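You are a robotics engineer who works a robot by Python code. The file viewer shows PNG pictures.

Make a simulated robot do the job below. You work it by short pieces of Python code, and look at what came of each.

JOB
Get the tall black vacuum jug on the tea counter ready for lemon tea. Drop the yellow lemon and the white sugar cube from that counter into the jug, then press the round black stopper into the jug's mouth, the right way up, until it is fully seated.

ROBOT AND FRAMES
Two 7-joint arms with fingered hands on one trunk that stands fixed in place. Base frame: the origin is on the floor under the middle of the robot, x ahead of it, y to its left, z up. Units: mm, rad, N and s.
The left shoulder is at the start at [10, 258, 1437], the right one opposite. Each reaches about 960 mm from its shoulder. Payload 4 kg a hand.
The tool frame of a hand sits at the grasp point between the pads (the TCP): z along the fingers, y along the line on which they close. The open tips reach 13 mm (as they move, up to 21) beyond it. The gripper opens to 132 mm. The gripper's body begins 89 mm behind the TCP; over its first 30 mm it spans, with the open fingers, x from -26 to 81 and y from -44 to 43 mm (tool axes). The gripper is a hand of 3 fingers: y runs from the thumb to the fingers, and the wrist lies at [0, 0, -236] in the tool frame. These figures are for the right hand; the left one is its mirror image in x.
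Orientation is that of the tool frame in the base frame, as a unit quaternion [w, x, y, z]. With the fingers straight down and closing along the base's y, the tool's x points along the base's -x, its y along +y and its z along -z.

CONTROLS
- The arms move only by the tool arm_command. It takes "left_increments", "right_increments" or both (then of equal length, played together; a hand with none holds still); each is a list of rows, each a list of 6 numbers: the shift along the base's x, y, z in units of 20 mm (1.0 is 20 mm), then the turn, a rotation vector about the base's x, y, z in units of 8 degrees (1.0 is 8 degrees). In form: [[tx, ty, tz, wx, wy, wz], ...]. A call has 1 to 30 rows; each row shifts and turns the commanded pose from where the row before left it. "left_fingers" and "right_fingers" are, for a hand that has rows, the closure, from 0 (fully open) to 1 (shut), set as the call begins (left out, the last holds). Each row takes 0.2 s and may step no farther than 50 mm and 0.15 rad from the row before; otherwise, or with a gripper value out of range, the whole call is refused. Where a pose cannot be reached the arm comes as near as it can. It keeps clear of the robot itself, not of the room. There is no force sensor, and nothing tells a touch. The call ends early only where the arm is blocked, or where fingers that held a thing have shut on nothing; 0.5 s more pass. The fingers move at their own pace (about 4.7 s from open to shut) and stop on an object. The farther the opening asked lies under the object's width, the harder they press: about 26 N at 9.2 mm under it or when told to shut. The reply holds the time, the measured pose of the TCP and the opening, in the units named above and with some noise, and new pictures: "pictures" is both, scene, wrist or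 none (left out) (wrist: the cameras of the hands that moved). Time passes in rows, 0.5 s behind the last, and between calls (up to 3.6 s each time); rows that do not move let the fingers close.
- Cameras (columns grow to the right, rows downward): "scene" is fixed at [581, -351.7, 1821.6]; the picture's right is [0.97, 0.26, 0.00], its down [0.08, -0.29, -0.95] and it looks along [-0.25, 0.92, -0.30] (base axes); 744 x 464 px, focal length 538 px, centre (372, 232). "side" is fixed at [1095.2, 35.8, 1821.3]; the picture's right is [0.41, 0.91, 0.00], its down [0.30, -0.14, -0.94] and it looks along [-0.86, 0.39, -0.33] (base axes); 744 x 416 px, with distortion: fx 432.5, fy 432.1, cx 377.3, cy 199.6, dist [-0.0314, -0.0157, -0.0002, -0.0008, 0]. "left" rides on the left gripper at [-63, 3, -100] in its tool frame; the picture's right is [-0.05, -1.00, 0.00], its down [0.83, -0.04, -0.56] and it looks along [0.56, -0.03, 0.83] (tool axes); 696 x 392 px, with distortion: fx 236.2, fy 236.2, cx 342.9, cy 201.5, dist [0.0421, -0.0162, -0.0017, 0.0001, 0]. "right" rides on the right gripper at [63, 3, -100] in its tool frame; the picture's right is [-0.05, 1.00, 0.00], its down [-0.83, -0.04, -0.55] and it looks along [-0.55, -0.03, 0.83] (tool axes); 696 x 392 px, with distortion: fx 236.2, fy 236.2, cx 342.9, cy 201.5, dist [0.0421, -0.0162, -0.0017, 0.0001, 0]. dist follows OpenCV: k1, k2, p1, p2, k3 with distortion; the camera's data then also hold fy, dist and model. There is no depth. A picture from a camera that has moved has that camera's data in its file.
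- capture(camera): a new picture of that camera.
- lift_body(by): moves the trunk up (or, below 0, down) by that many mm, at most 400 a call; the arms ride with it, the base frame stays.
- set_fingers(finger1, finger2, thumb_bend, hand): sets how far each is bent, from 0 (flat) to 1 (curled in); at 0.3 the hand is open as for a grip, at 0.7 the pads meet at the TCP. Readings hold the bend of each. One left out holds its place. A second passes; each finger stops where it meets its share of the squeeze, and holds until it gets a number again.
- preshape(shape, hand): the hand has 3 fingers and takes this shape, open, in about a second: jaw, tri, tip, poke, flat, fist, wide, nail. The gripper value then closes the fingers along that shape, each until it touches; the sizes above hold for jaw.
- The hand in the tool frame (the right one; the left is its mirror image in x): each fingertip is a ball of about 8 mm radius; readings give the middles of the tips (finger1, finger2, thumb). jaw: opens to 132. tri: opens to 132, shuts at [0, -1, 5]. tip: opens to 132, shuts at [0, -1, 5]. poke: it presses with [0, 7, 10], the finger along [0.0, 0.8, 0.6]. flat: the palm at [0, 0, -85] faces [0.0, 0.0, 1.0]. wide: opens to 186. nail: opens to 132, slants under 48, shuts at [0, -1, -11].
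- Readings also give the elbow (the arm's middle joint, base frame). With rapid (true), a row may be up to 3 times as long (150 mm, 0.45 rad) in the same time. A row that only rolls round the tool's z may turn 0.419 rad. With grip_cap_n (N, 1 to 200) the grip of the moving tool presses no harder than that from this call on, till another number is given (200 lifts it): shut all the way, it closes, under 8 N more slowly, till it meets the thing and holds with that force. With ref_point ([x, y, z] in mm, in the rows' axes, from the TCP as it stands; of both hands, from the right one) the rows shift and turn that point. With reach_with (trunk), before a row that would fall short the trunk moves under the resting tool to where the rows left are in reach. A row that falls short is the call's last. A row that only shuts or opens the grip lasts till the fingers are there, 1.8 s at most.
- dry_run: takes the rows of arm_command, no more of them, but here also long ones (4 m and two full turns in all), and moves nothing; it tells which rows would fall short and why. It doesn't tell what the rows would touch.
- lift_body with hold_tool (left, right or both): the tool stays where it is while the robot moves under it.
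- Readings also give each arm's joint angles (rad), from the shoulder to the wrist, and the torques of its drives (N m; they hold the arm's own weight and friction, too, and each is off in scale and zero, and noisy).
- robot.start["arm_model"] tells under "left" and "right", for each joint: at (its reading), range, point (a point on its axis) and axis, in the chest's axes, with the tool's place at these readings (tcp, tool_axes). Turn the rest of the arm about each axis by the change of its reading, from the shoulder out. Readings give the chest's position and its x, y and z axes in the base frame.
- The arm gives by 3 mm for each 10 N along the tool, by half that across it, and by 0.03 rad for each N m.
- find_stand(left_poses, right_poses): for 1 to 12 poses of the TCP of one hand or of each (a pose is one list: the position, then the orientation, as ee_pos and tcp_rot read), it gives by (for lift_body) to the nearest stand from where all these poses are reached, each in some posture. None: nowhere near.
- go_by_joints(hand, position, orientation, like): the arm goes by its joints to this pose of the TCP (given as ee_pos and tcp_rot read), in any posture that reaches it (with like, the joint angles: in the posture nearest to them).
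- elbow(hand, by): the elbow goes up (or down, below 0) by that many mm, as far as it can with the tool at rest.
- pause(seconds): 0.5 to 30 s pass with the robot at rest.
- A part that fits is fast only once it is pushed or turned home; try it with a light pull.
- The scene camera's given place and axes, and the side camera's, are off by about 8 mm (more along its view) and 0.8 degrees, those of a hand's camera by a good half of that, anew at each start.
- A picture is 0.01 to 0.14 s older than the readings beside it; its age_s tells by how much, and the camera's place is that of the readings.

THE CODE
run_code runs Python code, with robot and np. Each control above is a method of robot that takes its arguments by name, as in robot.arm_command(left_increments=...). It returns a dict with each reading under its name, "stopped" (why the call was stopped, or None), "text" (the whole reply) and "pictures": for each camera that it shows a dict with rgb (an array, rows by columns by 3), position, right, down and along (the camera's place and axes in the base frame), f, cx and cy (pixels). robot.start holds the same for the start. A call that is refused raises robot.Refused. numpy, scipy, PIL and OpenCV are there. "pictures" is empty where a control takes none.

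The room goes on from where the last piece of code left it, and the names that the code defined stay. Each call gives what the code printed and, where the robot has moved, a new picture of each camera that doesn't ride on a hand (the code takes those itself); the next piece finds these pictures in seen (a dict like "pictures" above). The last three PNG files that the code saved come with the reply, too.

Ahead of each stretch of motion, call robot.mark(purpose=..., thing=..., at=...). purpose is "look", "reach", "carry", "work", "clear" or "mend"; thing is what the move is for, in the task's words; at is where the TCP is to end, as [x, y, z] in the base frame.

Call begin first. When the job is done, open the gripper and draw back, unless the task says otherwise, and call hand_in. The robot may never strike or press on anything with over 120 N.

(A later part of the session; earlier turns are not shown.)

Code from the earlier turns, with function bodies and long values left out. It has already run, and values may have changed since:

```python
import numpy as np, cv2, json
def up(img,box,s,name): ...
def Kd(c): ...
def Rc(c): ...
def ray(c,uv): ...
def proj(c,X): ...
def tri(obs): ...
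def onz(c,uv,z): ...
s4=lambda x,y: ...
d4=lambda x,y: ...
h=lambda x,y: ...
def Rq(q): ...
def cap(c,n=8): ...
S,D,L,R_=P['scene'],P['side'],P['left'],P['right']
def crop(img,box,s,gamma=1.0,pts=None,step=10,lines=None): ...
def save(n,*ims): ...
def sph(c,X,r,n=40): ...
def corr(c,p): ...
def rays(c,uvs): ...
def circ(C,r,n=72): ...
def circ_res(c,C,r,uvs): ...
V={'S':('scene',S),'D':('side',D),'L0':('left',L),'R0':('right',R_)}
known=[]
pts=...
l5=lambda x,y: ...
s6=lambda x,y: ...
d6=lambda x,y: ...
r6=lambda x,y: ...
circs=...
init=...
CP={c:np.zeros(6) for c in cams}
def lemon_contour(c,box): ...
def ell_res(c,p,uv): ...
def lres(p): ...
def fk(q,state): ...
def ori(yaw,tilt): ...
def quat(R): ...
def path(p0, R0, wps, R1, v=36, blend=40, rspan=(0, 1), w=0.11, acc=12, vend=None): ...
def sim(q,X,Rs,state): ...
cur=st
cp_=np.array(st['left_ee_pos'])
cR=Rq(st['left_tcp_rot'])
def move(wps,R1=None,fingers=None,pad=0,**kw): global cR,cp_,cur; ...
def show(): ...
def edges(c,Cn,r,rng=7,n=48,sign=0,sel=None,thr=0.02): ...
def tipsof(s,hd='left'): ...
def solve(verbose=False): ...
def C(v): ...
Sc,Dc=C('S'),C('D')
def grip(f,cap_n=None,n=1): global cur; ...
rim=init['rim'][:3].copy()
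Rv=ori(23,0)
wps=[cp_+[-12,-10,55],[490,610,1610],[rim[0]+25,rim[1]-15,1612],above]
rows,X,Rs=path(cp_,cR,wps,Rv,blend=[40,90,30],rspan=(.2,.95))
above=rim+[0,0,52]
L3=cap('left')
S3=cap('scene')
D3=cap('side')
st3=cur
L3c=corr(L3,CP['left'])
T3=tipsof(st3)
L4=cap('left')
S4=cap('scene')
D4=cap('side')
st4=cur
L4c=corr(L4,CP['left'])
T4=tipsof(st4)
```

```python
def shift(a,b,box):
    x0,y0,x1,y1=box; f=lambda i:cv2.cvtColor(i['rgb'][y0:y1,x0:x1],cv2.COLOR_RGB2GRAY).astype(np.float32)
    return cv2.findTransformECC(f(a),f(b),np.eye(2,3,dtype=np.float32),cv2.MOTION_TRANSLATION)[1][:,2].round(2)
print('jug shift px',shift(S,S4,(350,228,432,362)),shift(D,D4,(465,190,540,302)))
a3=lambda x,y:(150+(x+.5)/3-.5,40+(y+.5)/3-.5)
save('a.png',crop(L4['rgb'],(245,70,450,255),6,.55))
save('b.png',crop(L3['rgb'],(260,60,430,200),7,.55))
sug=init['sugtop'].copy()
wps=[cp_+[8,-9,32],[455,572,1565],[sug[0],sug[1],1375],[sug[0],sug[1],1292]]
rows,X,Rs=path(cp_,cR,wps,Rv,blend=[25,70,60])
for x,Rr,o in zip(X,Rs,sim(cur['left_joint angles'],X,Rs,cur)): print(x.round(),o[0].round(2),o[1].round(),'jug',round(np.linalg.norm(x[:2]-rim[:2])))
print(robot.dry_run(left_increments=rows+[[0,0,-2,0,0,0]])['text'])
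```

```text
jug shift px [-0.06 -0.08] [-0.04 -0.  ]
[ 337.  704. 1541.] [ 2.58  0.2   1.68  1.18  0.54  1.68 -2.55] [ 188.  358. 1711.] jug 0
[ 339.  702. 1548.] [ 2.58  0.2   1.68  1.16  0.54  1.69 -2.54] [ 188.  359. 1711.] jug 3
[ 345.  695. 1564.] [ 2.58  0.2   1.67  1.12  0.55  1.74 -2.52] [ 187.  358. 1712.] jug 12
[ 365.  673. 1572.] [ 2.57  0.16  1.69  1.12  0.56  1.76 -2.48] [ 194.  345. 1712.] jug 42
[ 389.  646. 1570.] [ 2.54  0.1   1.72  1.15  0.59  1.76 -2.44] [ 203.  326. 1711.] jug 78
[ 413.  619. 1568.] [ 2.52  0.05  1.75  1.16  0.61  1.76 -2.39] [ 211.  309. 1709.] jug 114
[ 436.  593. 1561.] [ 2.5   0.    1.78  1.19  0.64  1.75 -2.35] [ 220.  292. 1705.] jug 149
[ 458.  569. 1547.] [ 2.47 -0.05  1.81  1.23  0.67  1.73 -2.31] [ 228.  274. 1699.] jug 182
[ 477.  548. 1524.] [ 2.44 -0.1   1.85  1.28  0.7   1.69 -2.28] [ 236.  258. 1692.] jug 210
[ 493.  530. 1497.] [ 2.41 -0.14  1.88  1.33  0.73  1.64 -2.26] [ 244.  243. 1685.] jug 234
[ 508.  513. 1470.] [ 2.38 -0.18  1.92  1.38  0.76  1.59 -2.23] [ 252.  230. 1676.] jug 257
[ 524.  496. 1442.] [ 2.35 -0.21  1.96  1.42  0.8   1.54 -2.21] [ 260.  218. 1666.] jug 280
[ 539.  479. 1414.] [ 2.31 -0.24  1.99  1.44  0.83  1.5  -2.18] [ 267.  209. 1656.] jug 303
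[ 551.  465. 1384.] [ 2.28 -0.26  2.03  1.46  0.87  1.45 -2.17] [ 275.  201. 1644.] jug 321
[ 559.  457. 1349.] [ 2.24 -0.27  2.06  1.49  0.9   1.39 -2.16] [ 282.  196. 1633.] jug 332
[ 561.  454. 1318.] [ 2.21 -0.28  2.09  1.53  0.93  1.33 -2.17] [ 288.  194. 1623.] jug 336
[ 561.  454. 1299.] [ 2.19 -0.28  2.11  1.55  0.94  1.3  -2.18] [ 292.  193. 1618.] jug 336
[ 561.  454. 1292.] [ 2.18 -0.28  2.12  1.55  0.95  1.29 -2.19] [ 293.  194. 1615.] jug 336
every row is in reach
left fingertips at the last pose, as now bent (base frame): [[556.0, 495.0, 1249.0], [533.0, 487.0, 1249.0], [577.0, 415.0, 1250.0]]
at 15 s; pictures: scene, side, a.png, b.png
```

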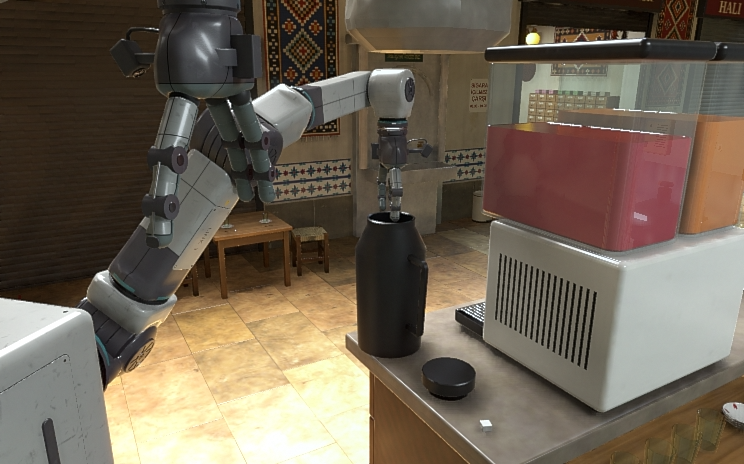

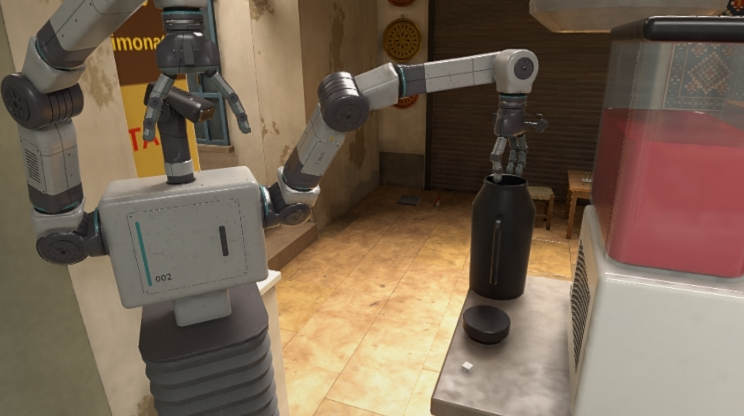

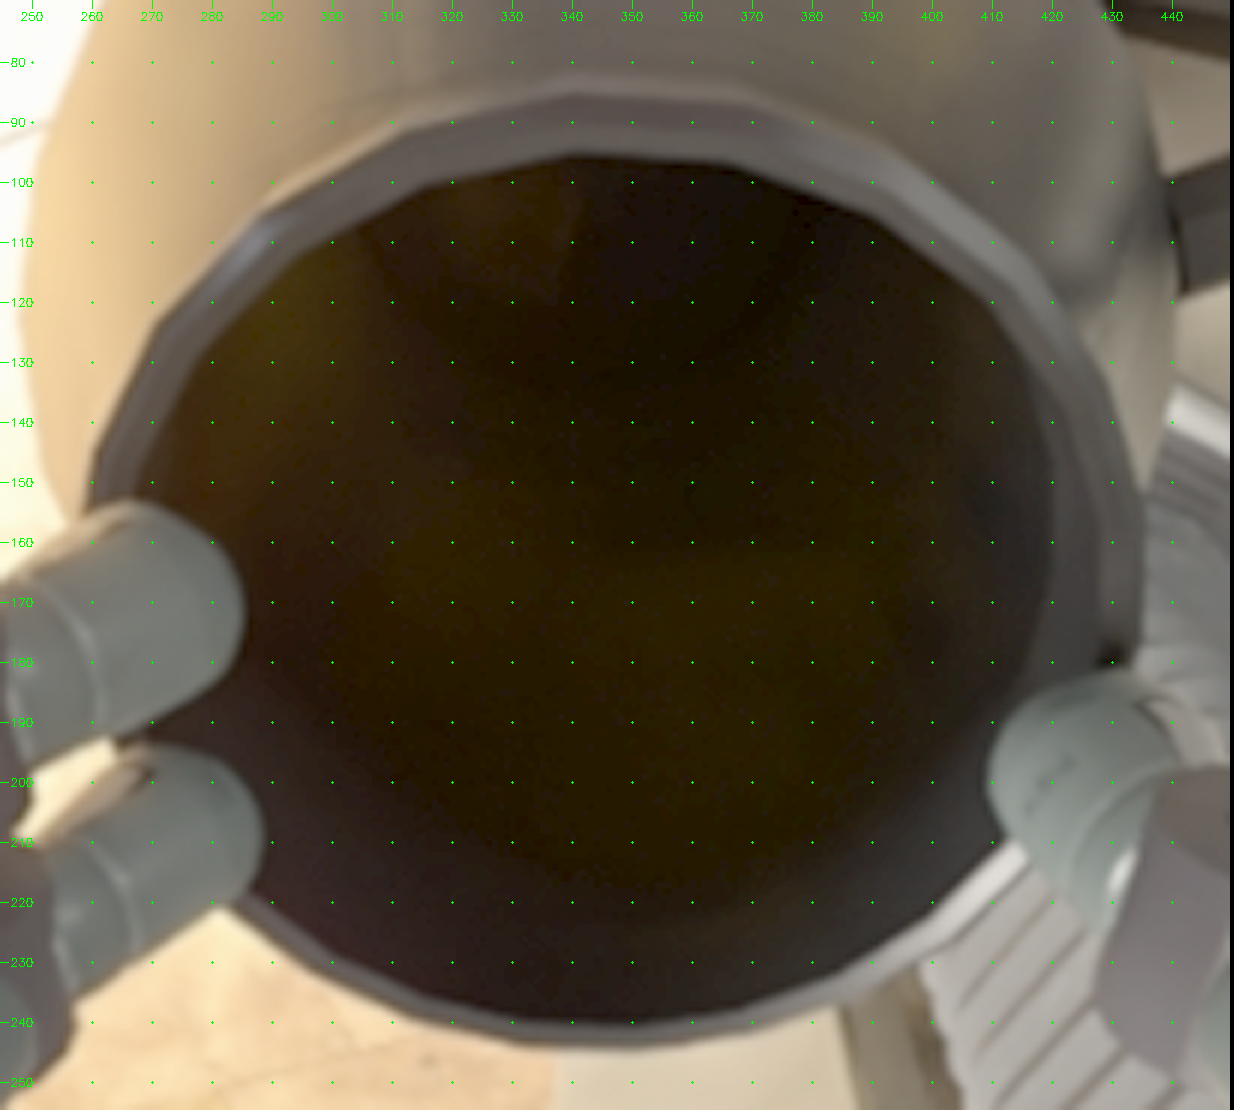

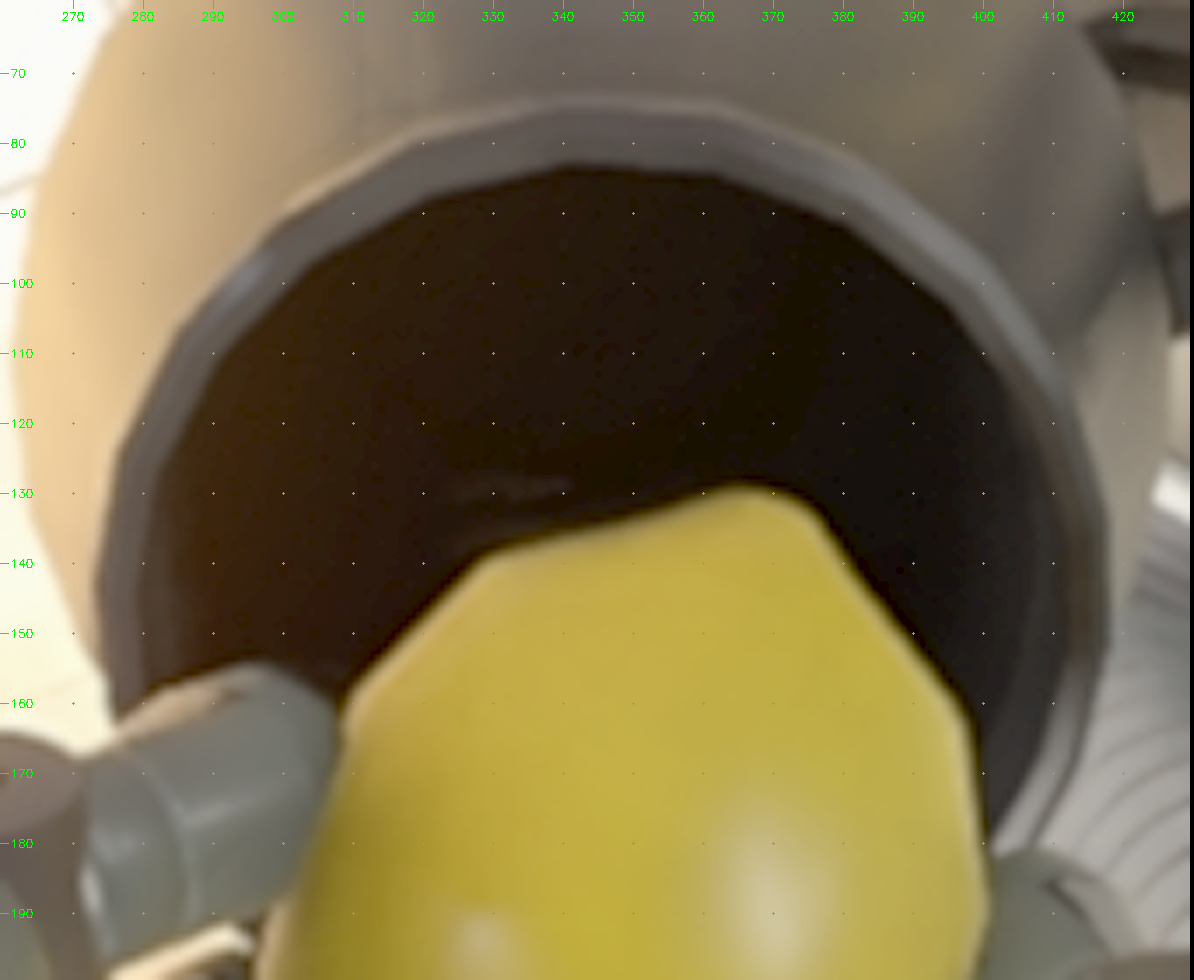

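```python
V['L3']=('left',L3); V['L4']=('left',L4)
f4=lambda x,y:(245+(x+.5)/6-.5,70+(y+.5)/6-.5); f3=lambda x,y:(260+(x+.5)/7-.5,60+(y+.5)/7-.5)
circs['rim'].append(('L4',[f4(*p) for p in [(90,470),(122,385),(205,265),(330,165),(485,105),(660,90),(820,122),(960,198),(1070,315),(1130,450),(1143,580),(985,905),(885,982),(770,1028),(600,1052),(460,1035),(340,995),(250,935)]],1.2))
circs['rim'].append(('L3',[f3(*p) for p in [(100,650),(105,515),(145,385),(230,265),(350,168),(490,115),(640,103),(790,132),(920,205),(1030,320),(1092,460),(1111,590),(1100,700),(1060,800)]],1.2))
for X,uv in zip(T4,[(518.4,171.5),(509.5,169.8),(497,178.3)]): known.append(('D',X,uv,.7))
known.append(('S',T4[2],(394.6,216.6),.8)); known.append(('S',T4[1],(382,206),.7))
solve(True); Sc,Dc=C('S'),C('D'); rim=init['rim'][:3].copy()
print('inner r',[round(float(np.linalg.norm(onz(C('L4'),f4(*u),rim[2])[:2]-rim[:2])),1) for u in [(135,470),(250,305),(500,168),(650,156),(930,258),(1098,560),(950,895),(600,1022),(340,972)]])
sug=init['sugtop'].copy()
robot.mark(purpose="reach",thing="white sugar cube",at=[float(sug[0]),float(sug[1]),1252.])
move([cp_+[8,-9,32],[455,572,1565],[sug[0],sug[1],1375],[sug[0],sug[1],1282]],Rv,fingers=0.72,blend=[25,70,60])
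L5=cap('left'); S5=cap('scene'); D5=cap('side'); st5=cur
L5c=corr(L5,CP['left']); T5=tipsof(st5)
pl=np.vstack([sph(L5c,x,r) for x,r in zip(T5,[8,8,9])]+[proj(L5c,[sug,init['sugc']])])
save('a.png',crop(L5['rgb'],(270,110,430,240),7,.9,pl))
save('b.png',crop(S5['rgb'],(445,360,540,450),7,.7,proj(Sc,T5)),crop(D5['rgb'],(425,300,520,390),7,.7,proj(Dc,T5)))
save('c.png',crop(L5['rgb'],(0,0,696,392),2,.7,step=50))
```

```text
S [-0.3 -0.1];   S [0.3 0.5];   S [-0.8 -0.5];   S [0.5 0.2];   S [0.1 0.3];   S [0.  0.4];   D [-0.3  0.2];   D [-0. -0.];   D [ 0.2 -0.1];   D [ 0.5 -0.3];   D [0.3 0.2];   L0 [-0.  -0.4];   L0 [0.1 0.5];   L0 [ 0.1 -0.4];   R0 [ 0.7 -0.5];   R0 [-1.1 -1.1];   R0 [0.2 1.1];   L1 [-0.2 -2.1];   L1 [0.9 0.4];   L1 [-0.7  0.5];   D [0.3 0.3];   D [-0.2  0.5];   D [-0.4 -1.1];   S [-1.2 -0.9];   S [-0.2  0.7];   D [ 0.1 -0.1];   D [-0.2 -0.2];   D [ 0.2 -0.3];   S [-0.1 -0.8];   S [-0.3 -0. ];   sugtopS [0.  0.2];   sugtopD [ 0.1 -0.2];   lemtipS [-0.3 -0.4];   lemtipD [ 0.3 -0.3];   lemtipR0 [-1.2 -0.1];   lemtipL1 [-0.3 -0.3];   lemS [-0.2 -0.4];   lemD [ 0.4 -0.5];   lemR0 [-1.1 -0.7];   lemL1 [ 0.1 -0.5];   ccornerD [-0.3  0.2];   ccornerR0 [0.5 0.1];   sugcL1 [-0.1 -0. ];   sugcS [0.3 0.2];   sugcD [-0.2 -0.4];   rimL0 ('rms', 0.34);   rimS [ 0.3  0.3 -0.2 -0.6];   rimD [ 0.4 -0.1 -0.5 -0.1];   rimL4 ('rms', 0.45);   rimL3 ('rms', 0.28);   stopS ('rms', 0.35);   stopD ('rms', 0.33);   stopR0 ('rms', 0.59);   stopL1 ('rms', 0.33);
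scene [-2.41  6.53 17.05  0.8   0.01 -0.28] [1.56 1.14 1.95 0.08 0.1  0.12]
side [-3.01 -0.65 -7.9  -0.12 -0.37  0.61] [3.54 3.05 1.44 0.19 0.21 0.09]
left [-3.08 -3.49 -0.09 -0.14  0.36  0.04] [0.7  0.68 0.64 0.23 0.21 0.18]
right [ 0.24 -0.81  1.38 -0.18 -0.14  0.14] [0.56 0.65 0.73 0.23 0.09 0.19]
L0 [ 0.01 -0.09  0.19 -0.04  0.06 -0.04]
L1 [-0.24  0.09  0.2  -0.02 -0.03  0.03]
L3 [ 0.01  0.17 -0.13 -0.02  0.    0.  ]
L4 [ 0.06 -0.34 -0.26  0.05  0.03  0.02]
sugtop [ 561.2  454.3 1249.8] [1.1 1.7 1.6]
lemtip [ 562.2  604.6 1263.9] [0.9 1.1 1.5]
lem [ 602.8  610.  1264.4] [1.1 1.4 1.8]
ccorner [ 593.4  356.2 1241. ] [2.2 2.  2.9]
sugc [ 550.8  458.9 1250.4] [0.9 1.  1.1]
rim [ 336.5  703.6 1524.2   49.6] [0.7 0.7 0.7 0.2]
stop [ 485.4  554.4 1277.7   49.2] [0.6 0.5 0.8 0.2]
inner r [45.9, 45.0, 45.1, 45.1, 45.1, 45.3, 44.9, 45.0, 47.5]
t 19.4 stop None pos [560.6, 453.9, 1285.2] cmd [ 561.2  454.3 1282. ] rot err [-0.02  0.11 -0.04]
  open 39.0 [0.59, 0.59, 0.58] [[-12.5, 25.6, 6.0], [12.3, 26.2, 4.8], [1.3, -28.0, 3.2]]
  q [2.194, -0.276, 2.135, 1.573, 0.942, 1.265, -2.19] tau [26.97, -1.84, -6.82, -5.59, 1.02, -0.06, -0.06] elbow [289.0, 189.9, 1619.3] chest [-27.0, 0.8, 1435.7]
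at 19 s; pictures: scene, side, a.png, b.png, c.png
```

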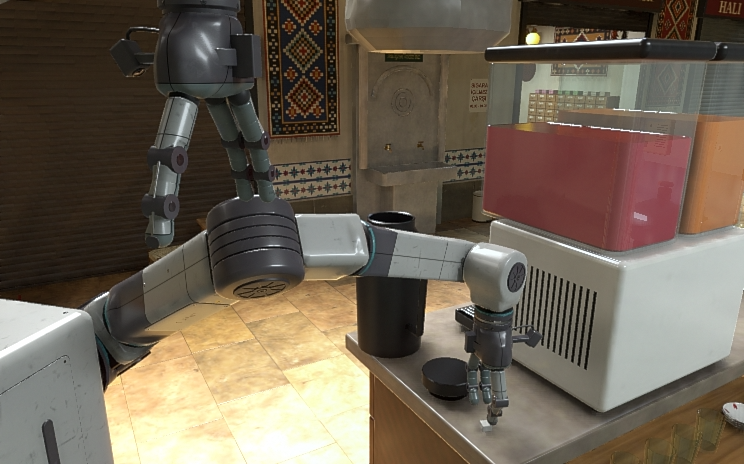

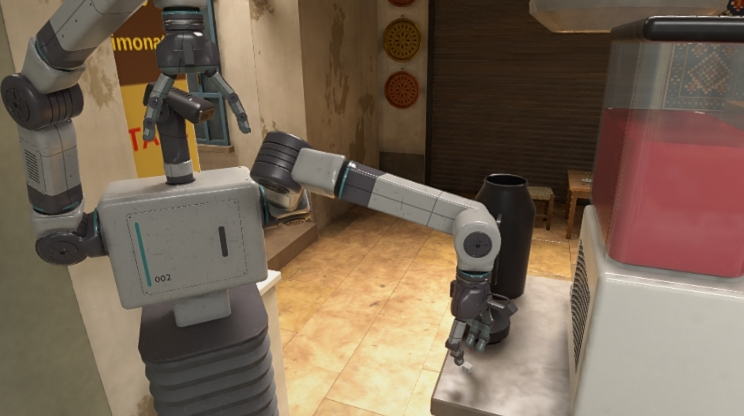

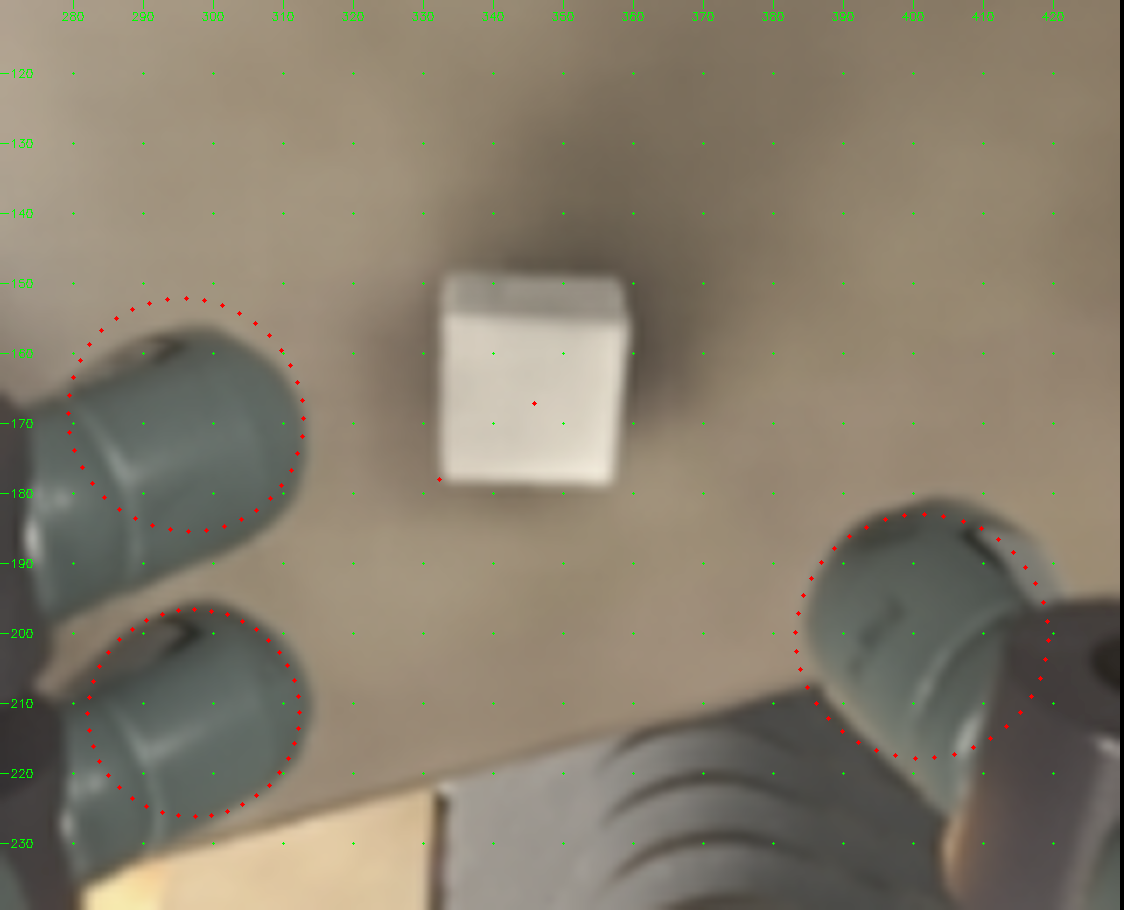

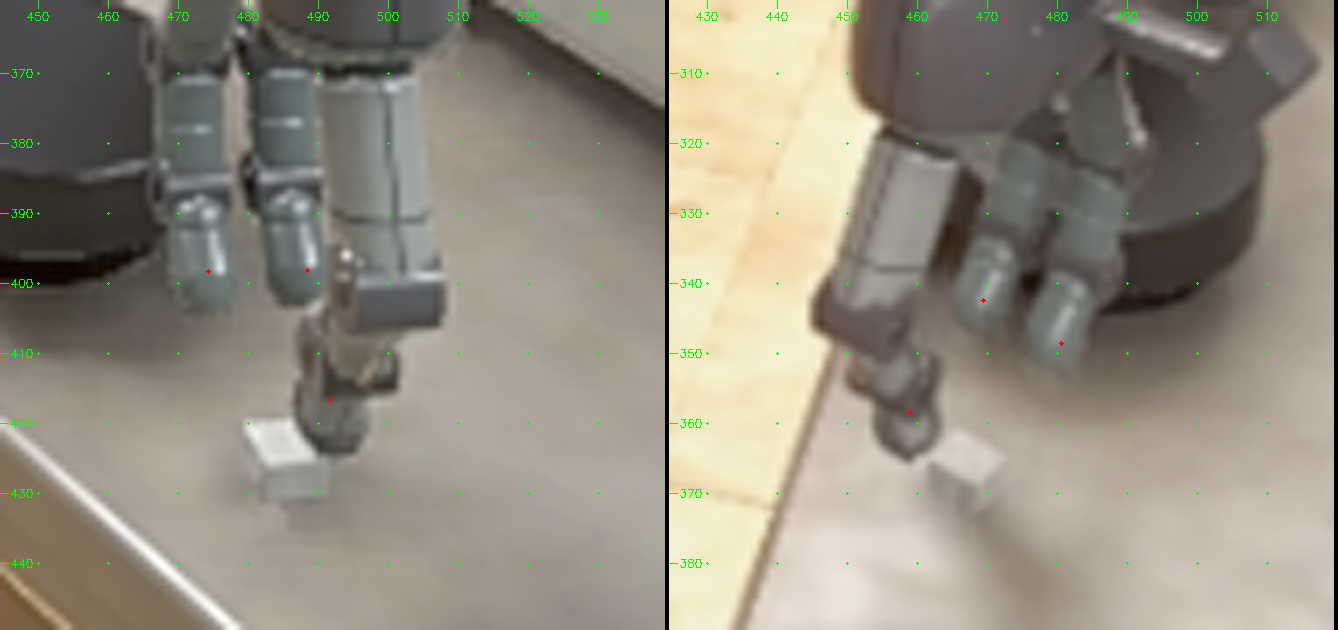

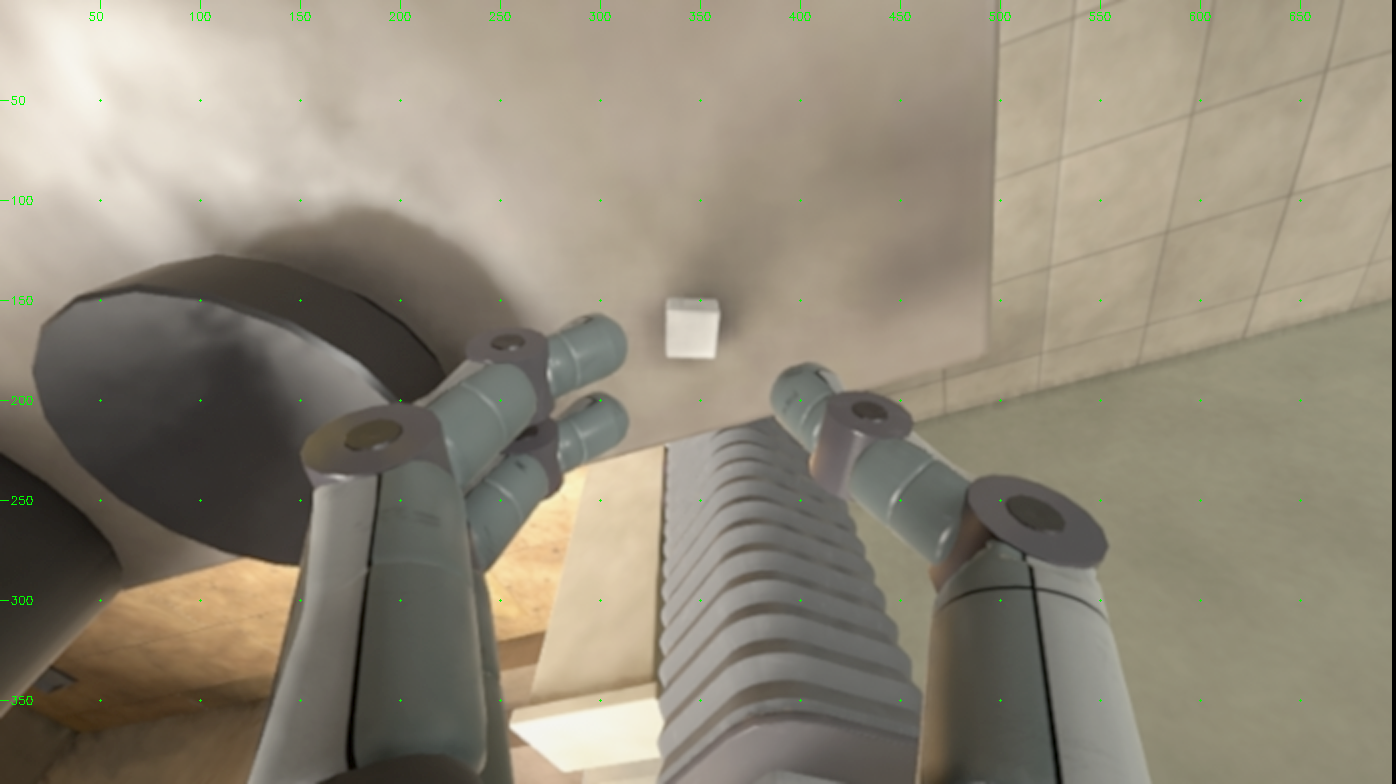

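```python
print({k:cur[k] for k in cur if k.startswith('right')})
V['L5']=('left',L5)
cn=[(332.6,154.2),(359.6,155.3),(357.3,179),(332.2,178.3)]
pts['sugtop'].append(('L5',(345.4,167.1),.7)); pts['sugc'].append(('L5',cn[3],.7)); pts['ccorner'].append(('L5',(492,178),1.5))
for X,uv in zip(T5,[(479.3,348.4),(469.2,343.2),(458.4,360.3)]): known.append(('D',X,uv,.8))
for X,uv in zip(T5,[(486.6,398.5),(473.7,399.3),(492,419.2)]): known.append(('S',X,uv,.8))
solve(); Sc,Dc=C('S'),C('D'); c5=C('L5'); sug=init['sugtop'].copy()
Q=np.array([onz(c5,u,sug[2]) for u in cn]); print(Q,Q.mean(0),[round(float(np.degrees(np.arctan2(*(Q[i]-Q[i-1])[1::-1]))),1) for i in range(4)],[np.linalg.norm(Q[i]-Q[i-1]).round(1) for i in range(4)])
for X,uv in [(Q[0],(333,148.4)),(Q[1],(358.4,149.3))]:
    o,v=ray(c5,uv); tt=(X[:2]-o[:2])@v[:2]/(v[:2]@v[:2]); print('cube foot',o+tt*v)
def elbow_clear(q,state):
    T,RT,ps,J=fk(q,state); a=J[3:,3]; out=[]
    for t in tipsof(state,'right')[:2]:
        e=t-ps[3]; ax=abs(e@a); rd=np.linalg.norm(e-(e@a)*a); out.append((round(ax),round(rd)))
    return out
print(elbow_clear(cur['left_joint angles'],cur))
save('a.png',crop(D5['rgb'],(215,80,345,215),6,.7),crop(S5['rgb'],(190,150,330,310),5,.7))
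R5=cap('right',3); save('b.png',crop(R5['rgb'],(0,0,696,392),2,.7,step=50))
```

```text
{'right_ee_pos': [335.5, 50.2, 1702.1], 'right_tcp_rot': [-0.001, 0.0, 1.0, -0.001], 'right_opening': 131.7, 'right_shape': 'jaw', 'right_bend': [0.3, 0.3, 0.3], 'right_fingertips': [[11.8, 74.3, 5.3], [-11.8, 73.7, 5.1], [-0.7, -75.3, 4.2]], 'right_joint angles': [2.861, -0.087, -2.365, 0.862, -0.15, 2.011, 2.278], 'right_joint torques': [10.63, 8.94, 1.44, -6.09, 0.77, -0.05, -0.06], 'right_elbow': [125.6, -206.7, 1749.8]}
scene [-3.23  5.9  18.71  0.78  0.07 -0.4 ] [1.43 1.09 1.6  0.08 0.1  0.1 ]
side [-1.84 -1.71 -7.4  -0.18 -0.43  0.54] [3.11 2.98 1.27 0.19 0.19 0.08]
left [-3.06 -3.46 -0.3  -0.13  0.36  0.03] [0.64 0.65 0.63 0.23 0.2  0.17]
right [ 0.15 -0.85  1.41 -0.19 -0.1   0.21] [0.55 0.65 0.73 0.22 0.09 0.19]
L0 [ 0.01 -0.09  0.29 -0.04  0.05 -0.05]
L1 [-0.24  0.02  0.12 -0.01 -0.03  0.03]
L3 [ 0.04  0.21 -0.11 -0.02  0.01  0.  ]
L4 [ 0.09 -0.3  -0.25  0.05  0.03  0.02]
L5 [-0.05 -0.01 -0.07  0.   -0.    0.01]
sugtop [ 561.5  454.8 1250.7] [0.7 0.7 1. ]
lemtip [ 562.5  604.7 1265. ] [0.9 1.1 1.4]
lem [ 603.   610.1 1265.5] [1.1 1.4 1.8]
ccorner [ 593.   358.  1239.7] [1.1 1.3 1.6]
sugc [ 551.1  459.1 1251.3] [0.7 0.7 1. ]
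rim [ 336.6  703.5 1524.4   49.6] [0.7 0.7 0.7 0.2]
stop [ 485.7  554.6 1278.6   49.1] [0.6 0.5 0.7 0.2]
[[ 565.7  465.5 1250.7]
 [ 572.2  450.6 1250.7]
 [ 557.4  444.3 1250.7]
 [ 550.8  458.9 1250.7]] [ 561.525  454.825 1250.7  ] [23.9, -66.4, -156.9, 114.3] [np.float64(16.3), np.float64(16.3), np.float64(16.1), np.float64(16.0)]
cube foot [ 565.68415786  465.54236874 1241.42435899]
cube foot [ 572.07788459  450.76351175 1241.06585941]
[(15, 107), (6, 117)]
at 19 s; pictures: a.png, b.png
```

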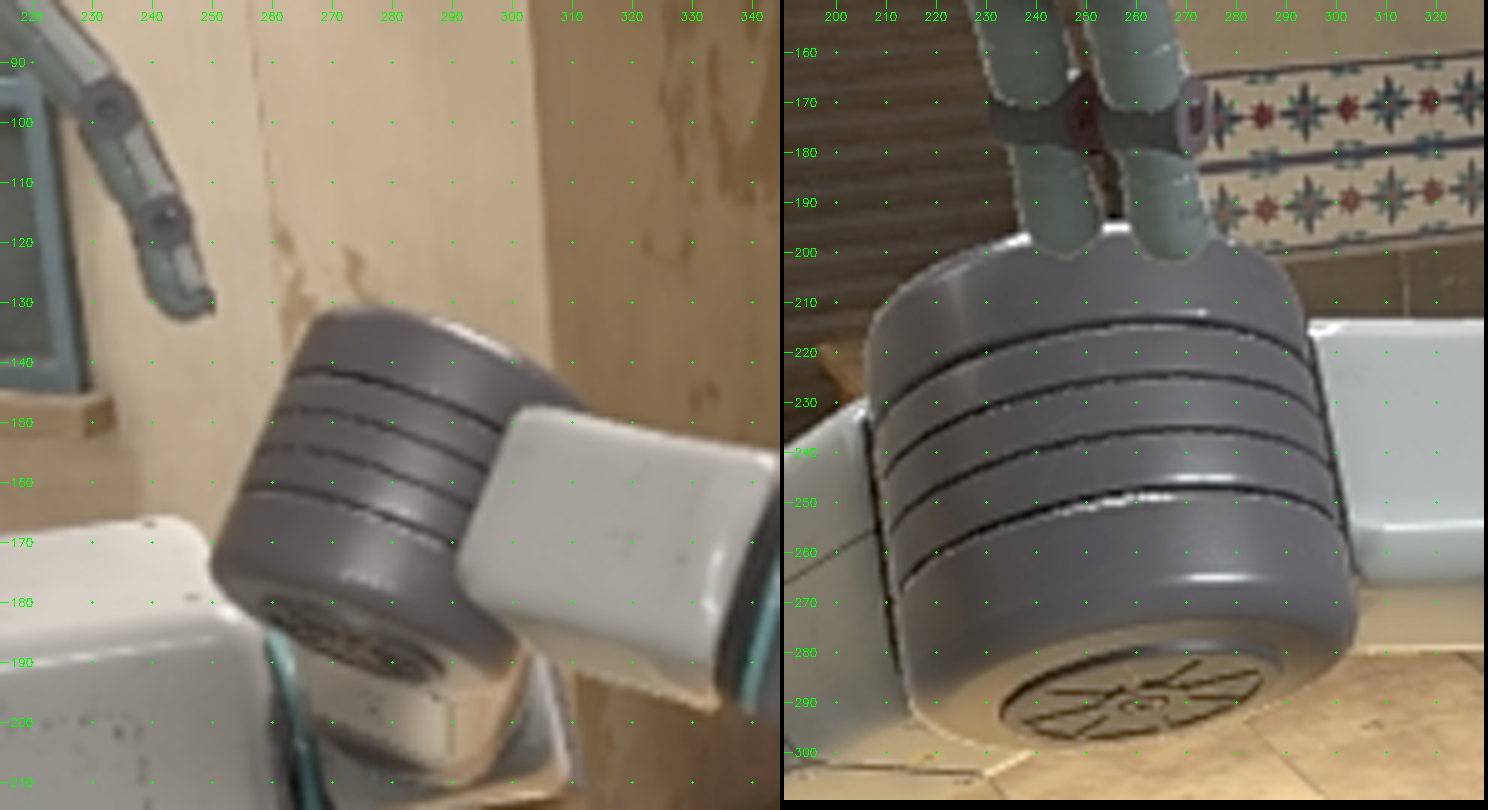

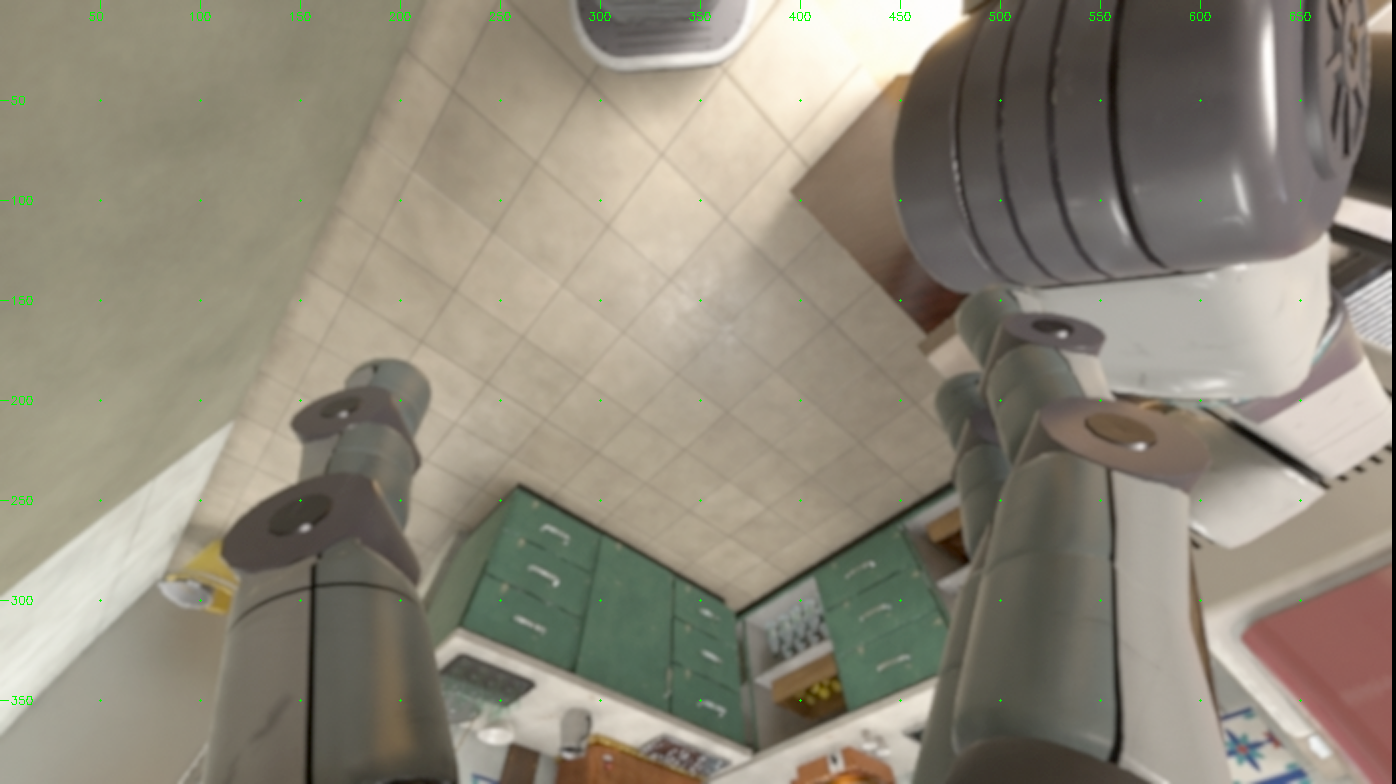

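```python
Rs_=ori(23.7,0)
tg=np.array([sug[0]+.5,sug[1]+.4,1251.5])+Rs_[:,1]*0.7
move([tg],Rs_,fingers=0.79,v=12,acc=8)
L6=cap('left'); S6=cap('scene'); D6=cap('side'); st6=cur
L6c=corr(L6,CP['left']); T6=tipsof(st6); print(T6)
pl=np.vstack([sph(L6c,x,r) for x,r in zip(T6,[8,8,9])]+[proj(L6c,Q)])
save('a.png',crop(L6['rgb'],(270,130,430,250),7,.9,pl))
save('b.png',crop(S6['rgb'],(455,385,525,450),10,.7,proj(Sc,T6)),crop(D6['rgb'],(435,330,505,395),10,.7,proj(Dc,T6)))
```

```text
t 20.5 stop None pos [563.6, 455.1, 1254.3] cmd [ 561.7  455.9 1251.5] rot err [-0.05  0.22 -0.16]
  open 25.9 [0.63, 0.63, 0.62] [[-11.2, 19.9, 4.5], [11.9, 21.5, 4.8], [0.0, -20.4, 4.7]]
  q [2.155, -0.267, 2.157, 1.585, 0.972, 1.215, -2.197] tau [27.7, -1.79, -6.73, -5.24, 0.97, -0.06, -0.05] elbow [299.2, 196.0, 1606.2] chest [-27.1, 0.8, 1435.8]
[[ 565.90193598  477.81347798 1249.77241688]
 [ 544.08443575  470.05375372 1249.56417889]
 [ 571.7295117   436.39399427 1249.58339221]]
at 21 s; pictures: scene, side, a.png, b.png
```

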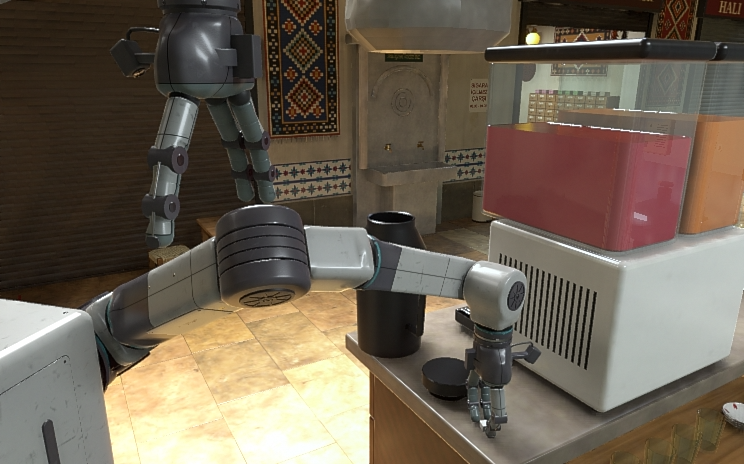

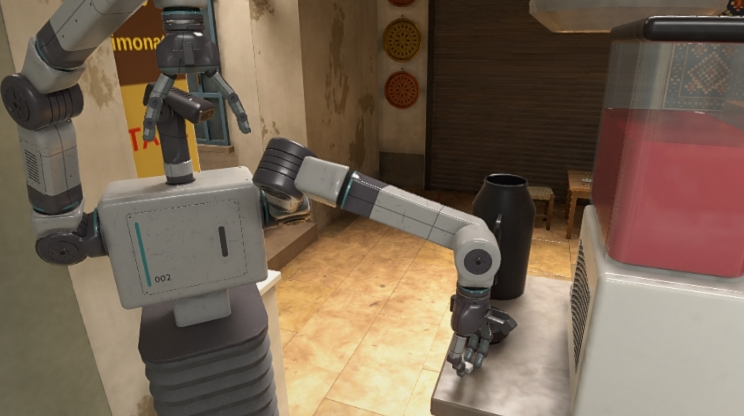

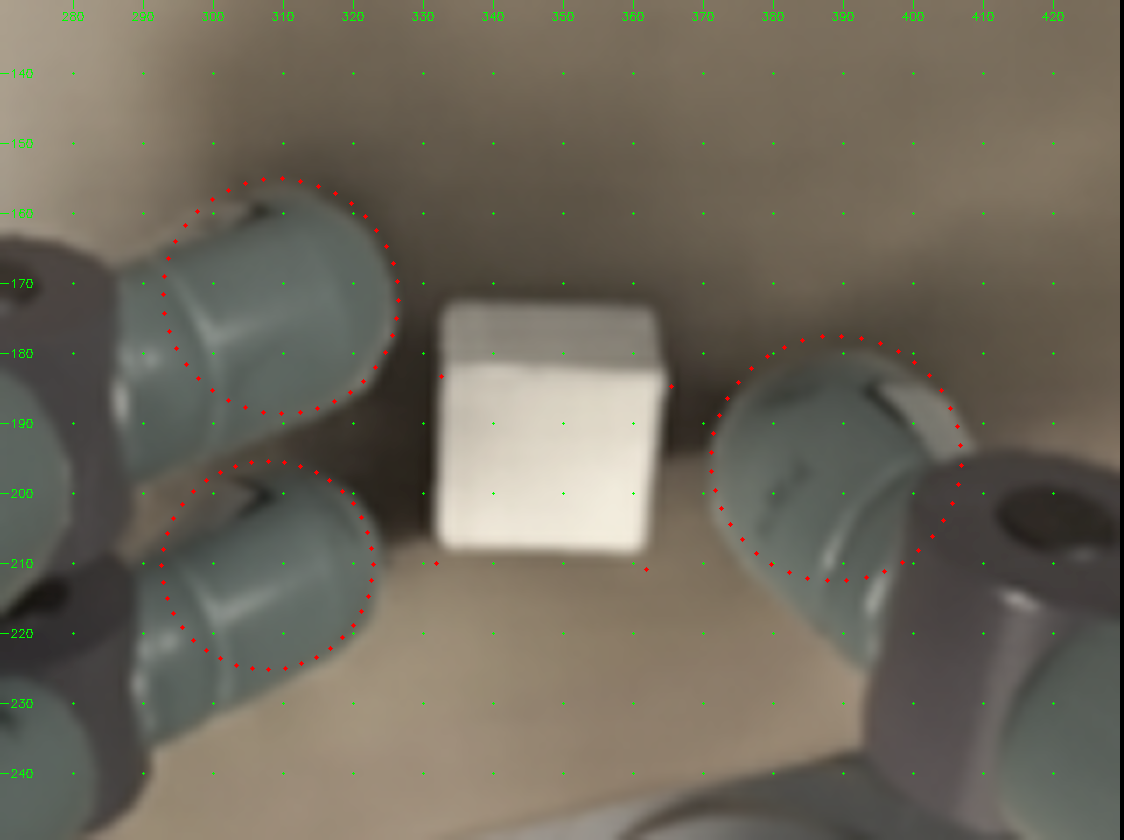

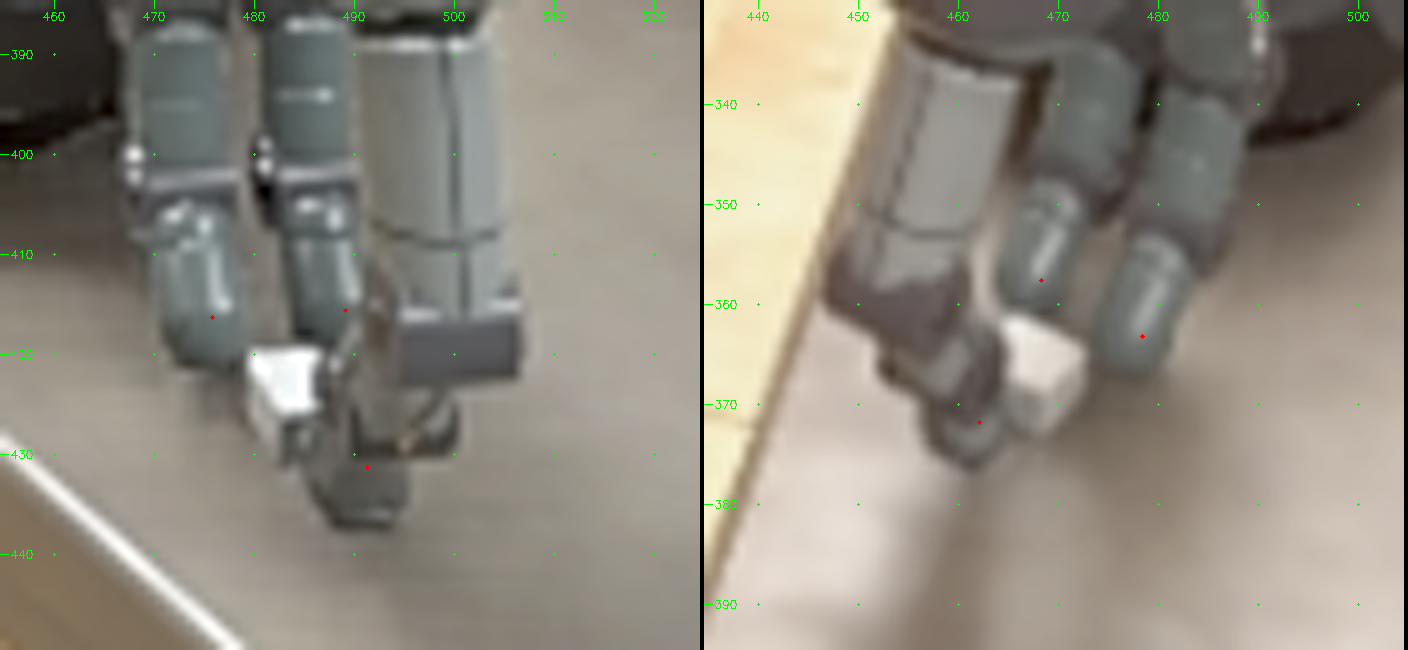

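```python
cur=robot.arm_command(left_increments=[[0,0,-.06,0,0,0]]+[[0.]*6]*4,left_fingers=1.0,grip_cap_n=8); cp_=cp_+[0,0,-1.2]; show()
L7=cap('left',4); S7=cap('scene',4); D7=cap('side',4); st7=cur
save('a.png',crop(L7['rgb'],(270,130,430,250),7,.9))
save('b.png',crop(S7['rgb'],(455,385,525,450),10,.7),crop(D7['rgb'],(435,330,505,395),10,.7))
```

```text
t 22.0 stop None pos [561.2, 454.5, 1253.7] cmd [ 561.7  455.9 1250.3] rot err [-0.02  0.11 -0.16]
  open 12.7 [0.67, 0.7, 0.66] [[-12.7, 13.7, 5.1], [12.2, 10.2, 3.4], [0.4, -12.3, 3.6]]
  q [2.155, -0.265, 2.159, 1.585, 0.974, 1.213, -2.199] tau [25.37, -1.55, -6.34, -4.8, 0.86, -0.12, -0.03] elbow [299.2, 196.0, 1606.2] chest [-27.4, 0.6, 1435.7]
at 22 s; pictures: scene, side, a.png, b.png
```

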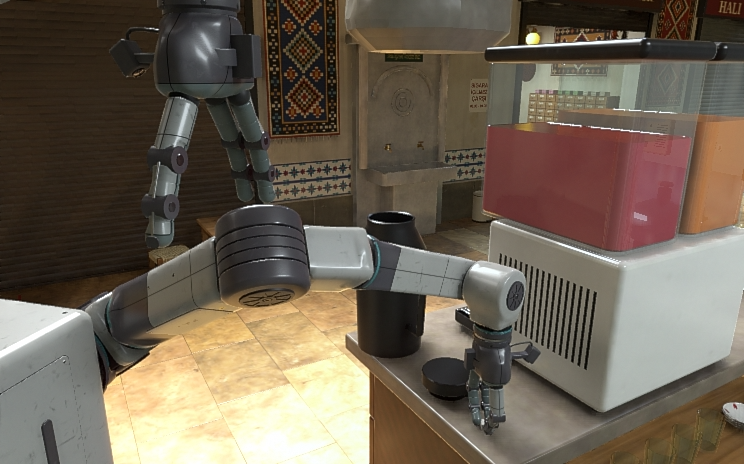

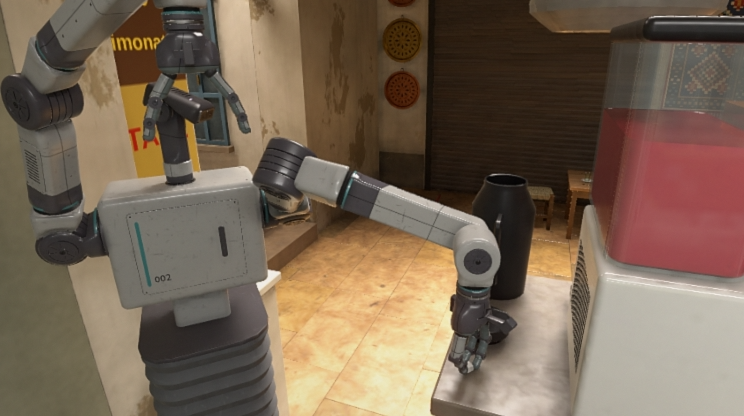

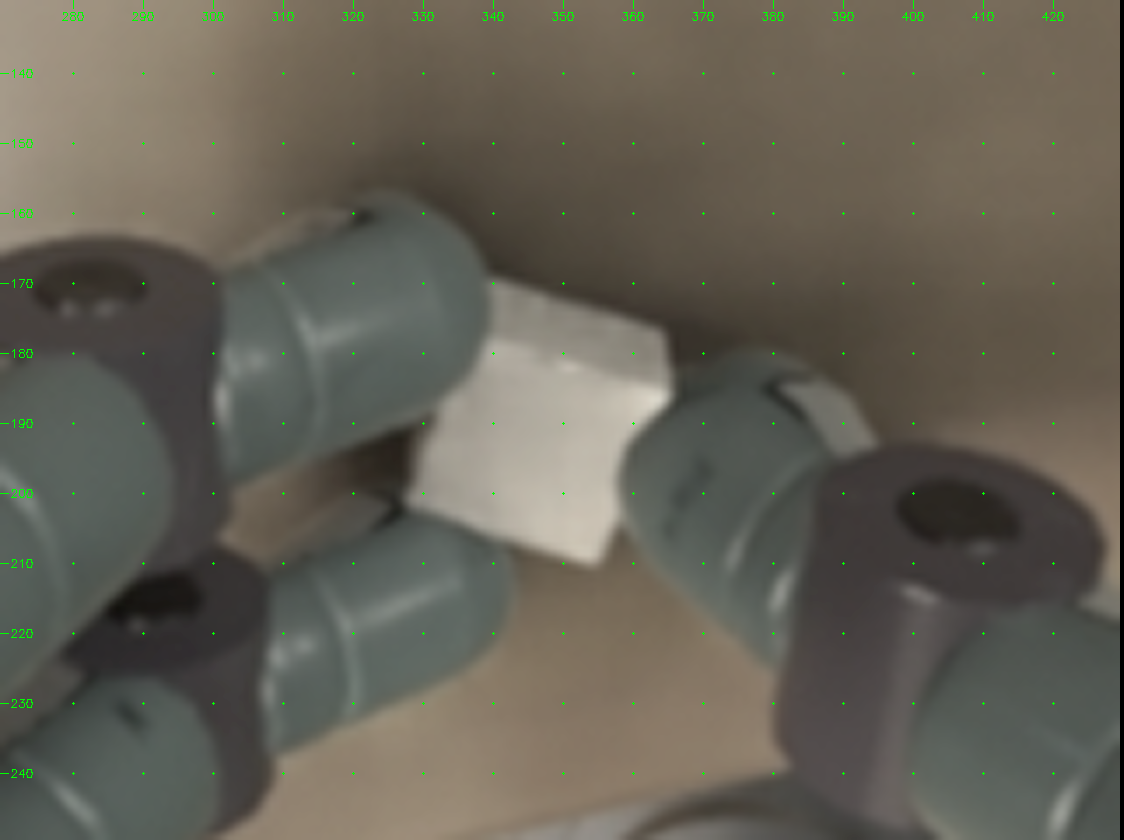

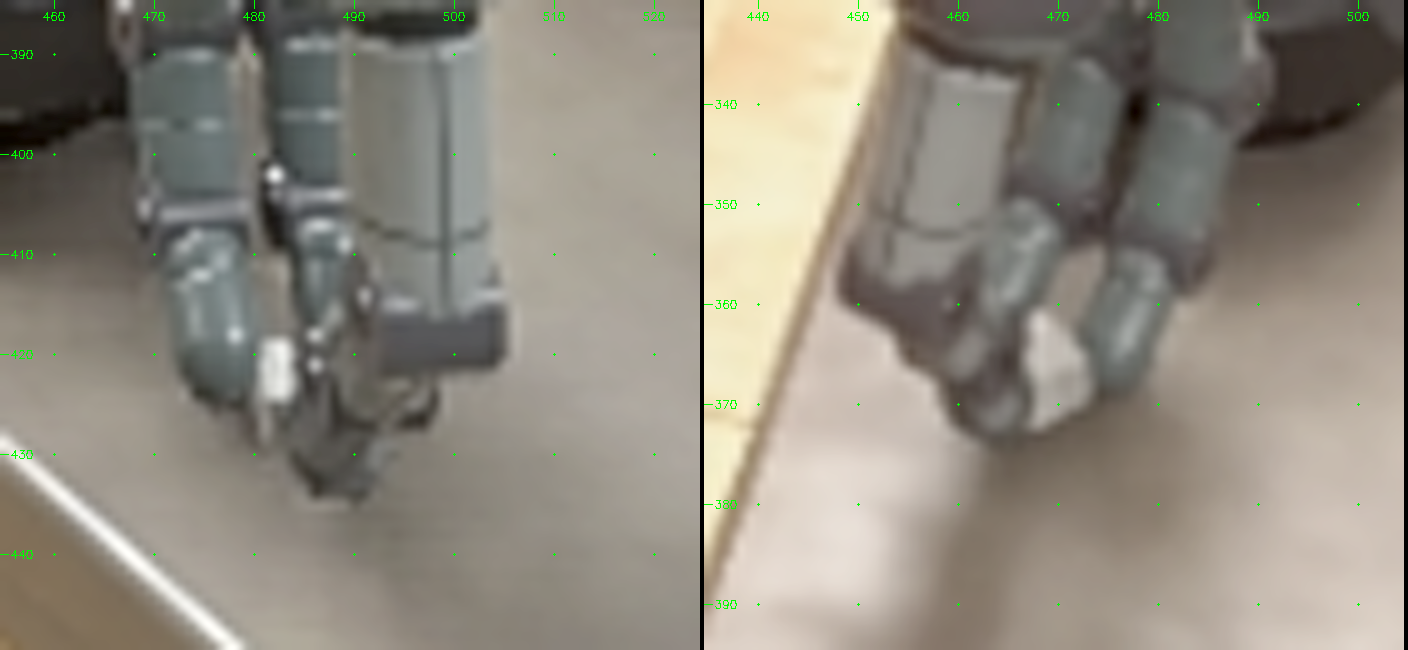

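```python
robot.mark(purpose="carry",thing="white sugar cube",at=list(map(float,rim+[0,0,6])))
move([cp_+[0,0,32]],v=10,acc=8)
L8=cap('left',4); S8=cap('scene',4); D8=cap('side',4); st8=cur
save('a.png',crop(L8['rgb'],(270,130,430,250),7,.9))
save('b.png',crop(S8['rgb'],(455,375,525,440),10,.7),crop(D8['rgb'],(435,320,505,385),10,.7))
```

```text
t 23.5 stop None pos [561.3, 455.9, 1284.1] cmd [ 561.7  455.9 1282.3] rot err [-0.05  0.22 -0.16]
  open 9.8 [0.67, 0.7, 0.67] [[-12.7, 13.7, 5.1], [12.3, 9.2, 4.1], [0.1, -13.1, 4.2]]
  q [2.189, -0.271, 2.129, 1.562, 0.944, 1.271, -2.183] tau [28.16, -1.69, -6.99, -5.44, 0.96, -0.02, -0.05] elbow [292.3, 195.1, 1614.6] chest [-27.0, 0.9, 1435.7]
at 23 s; pictures: scene, side, a.png, b.png
```

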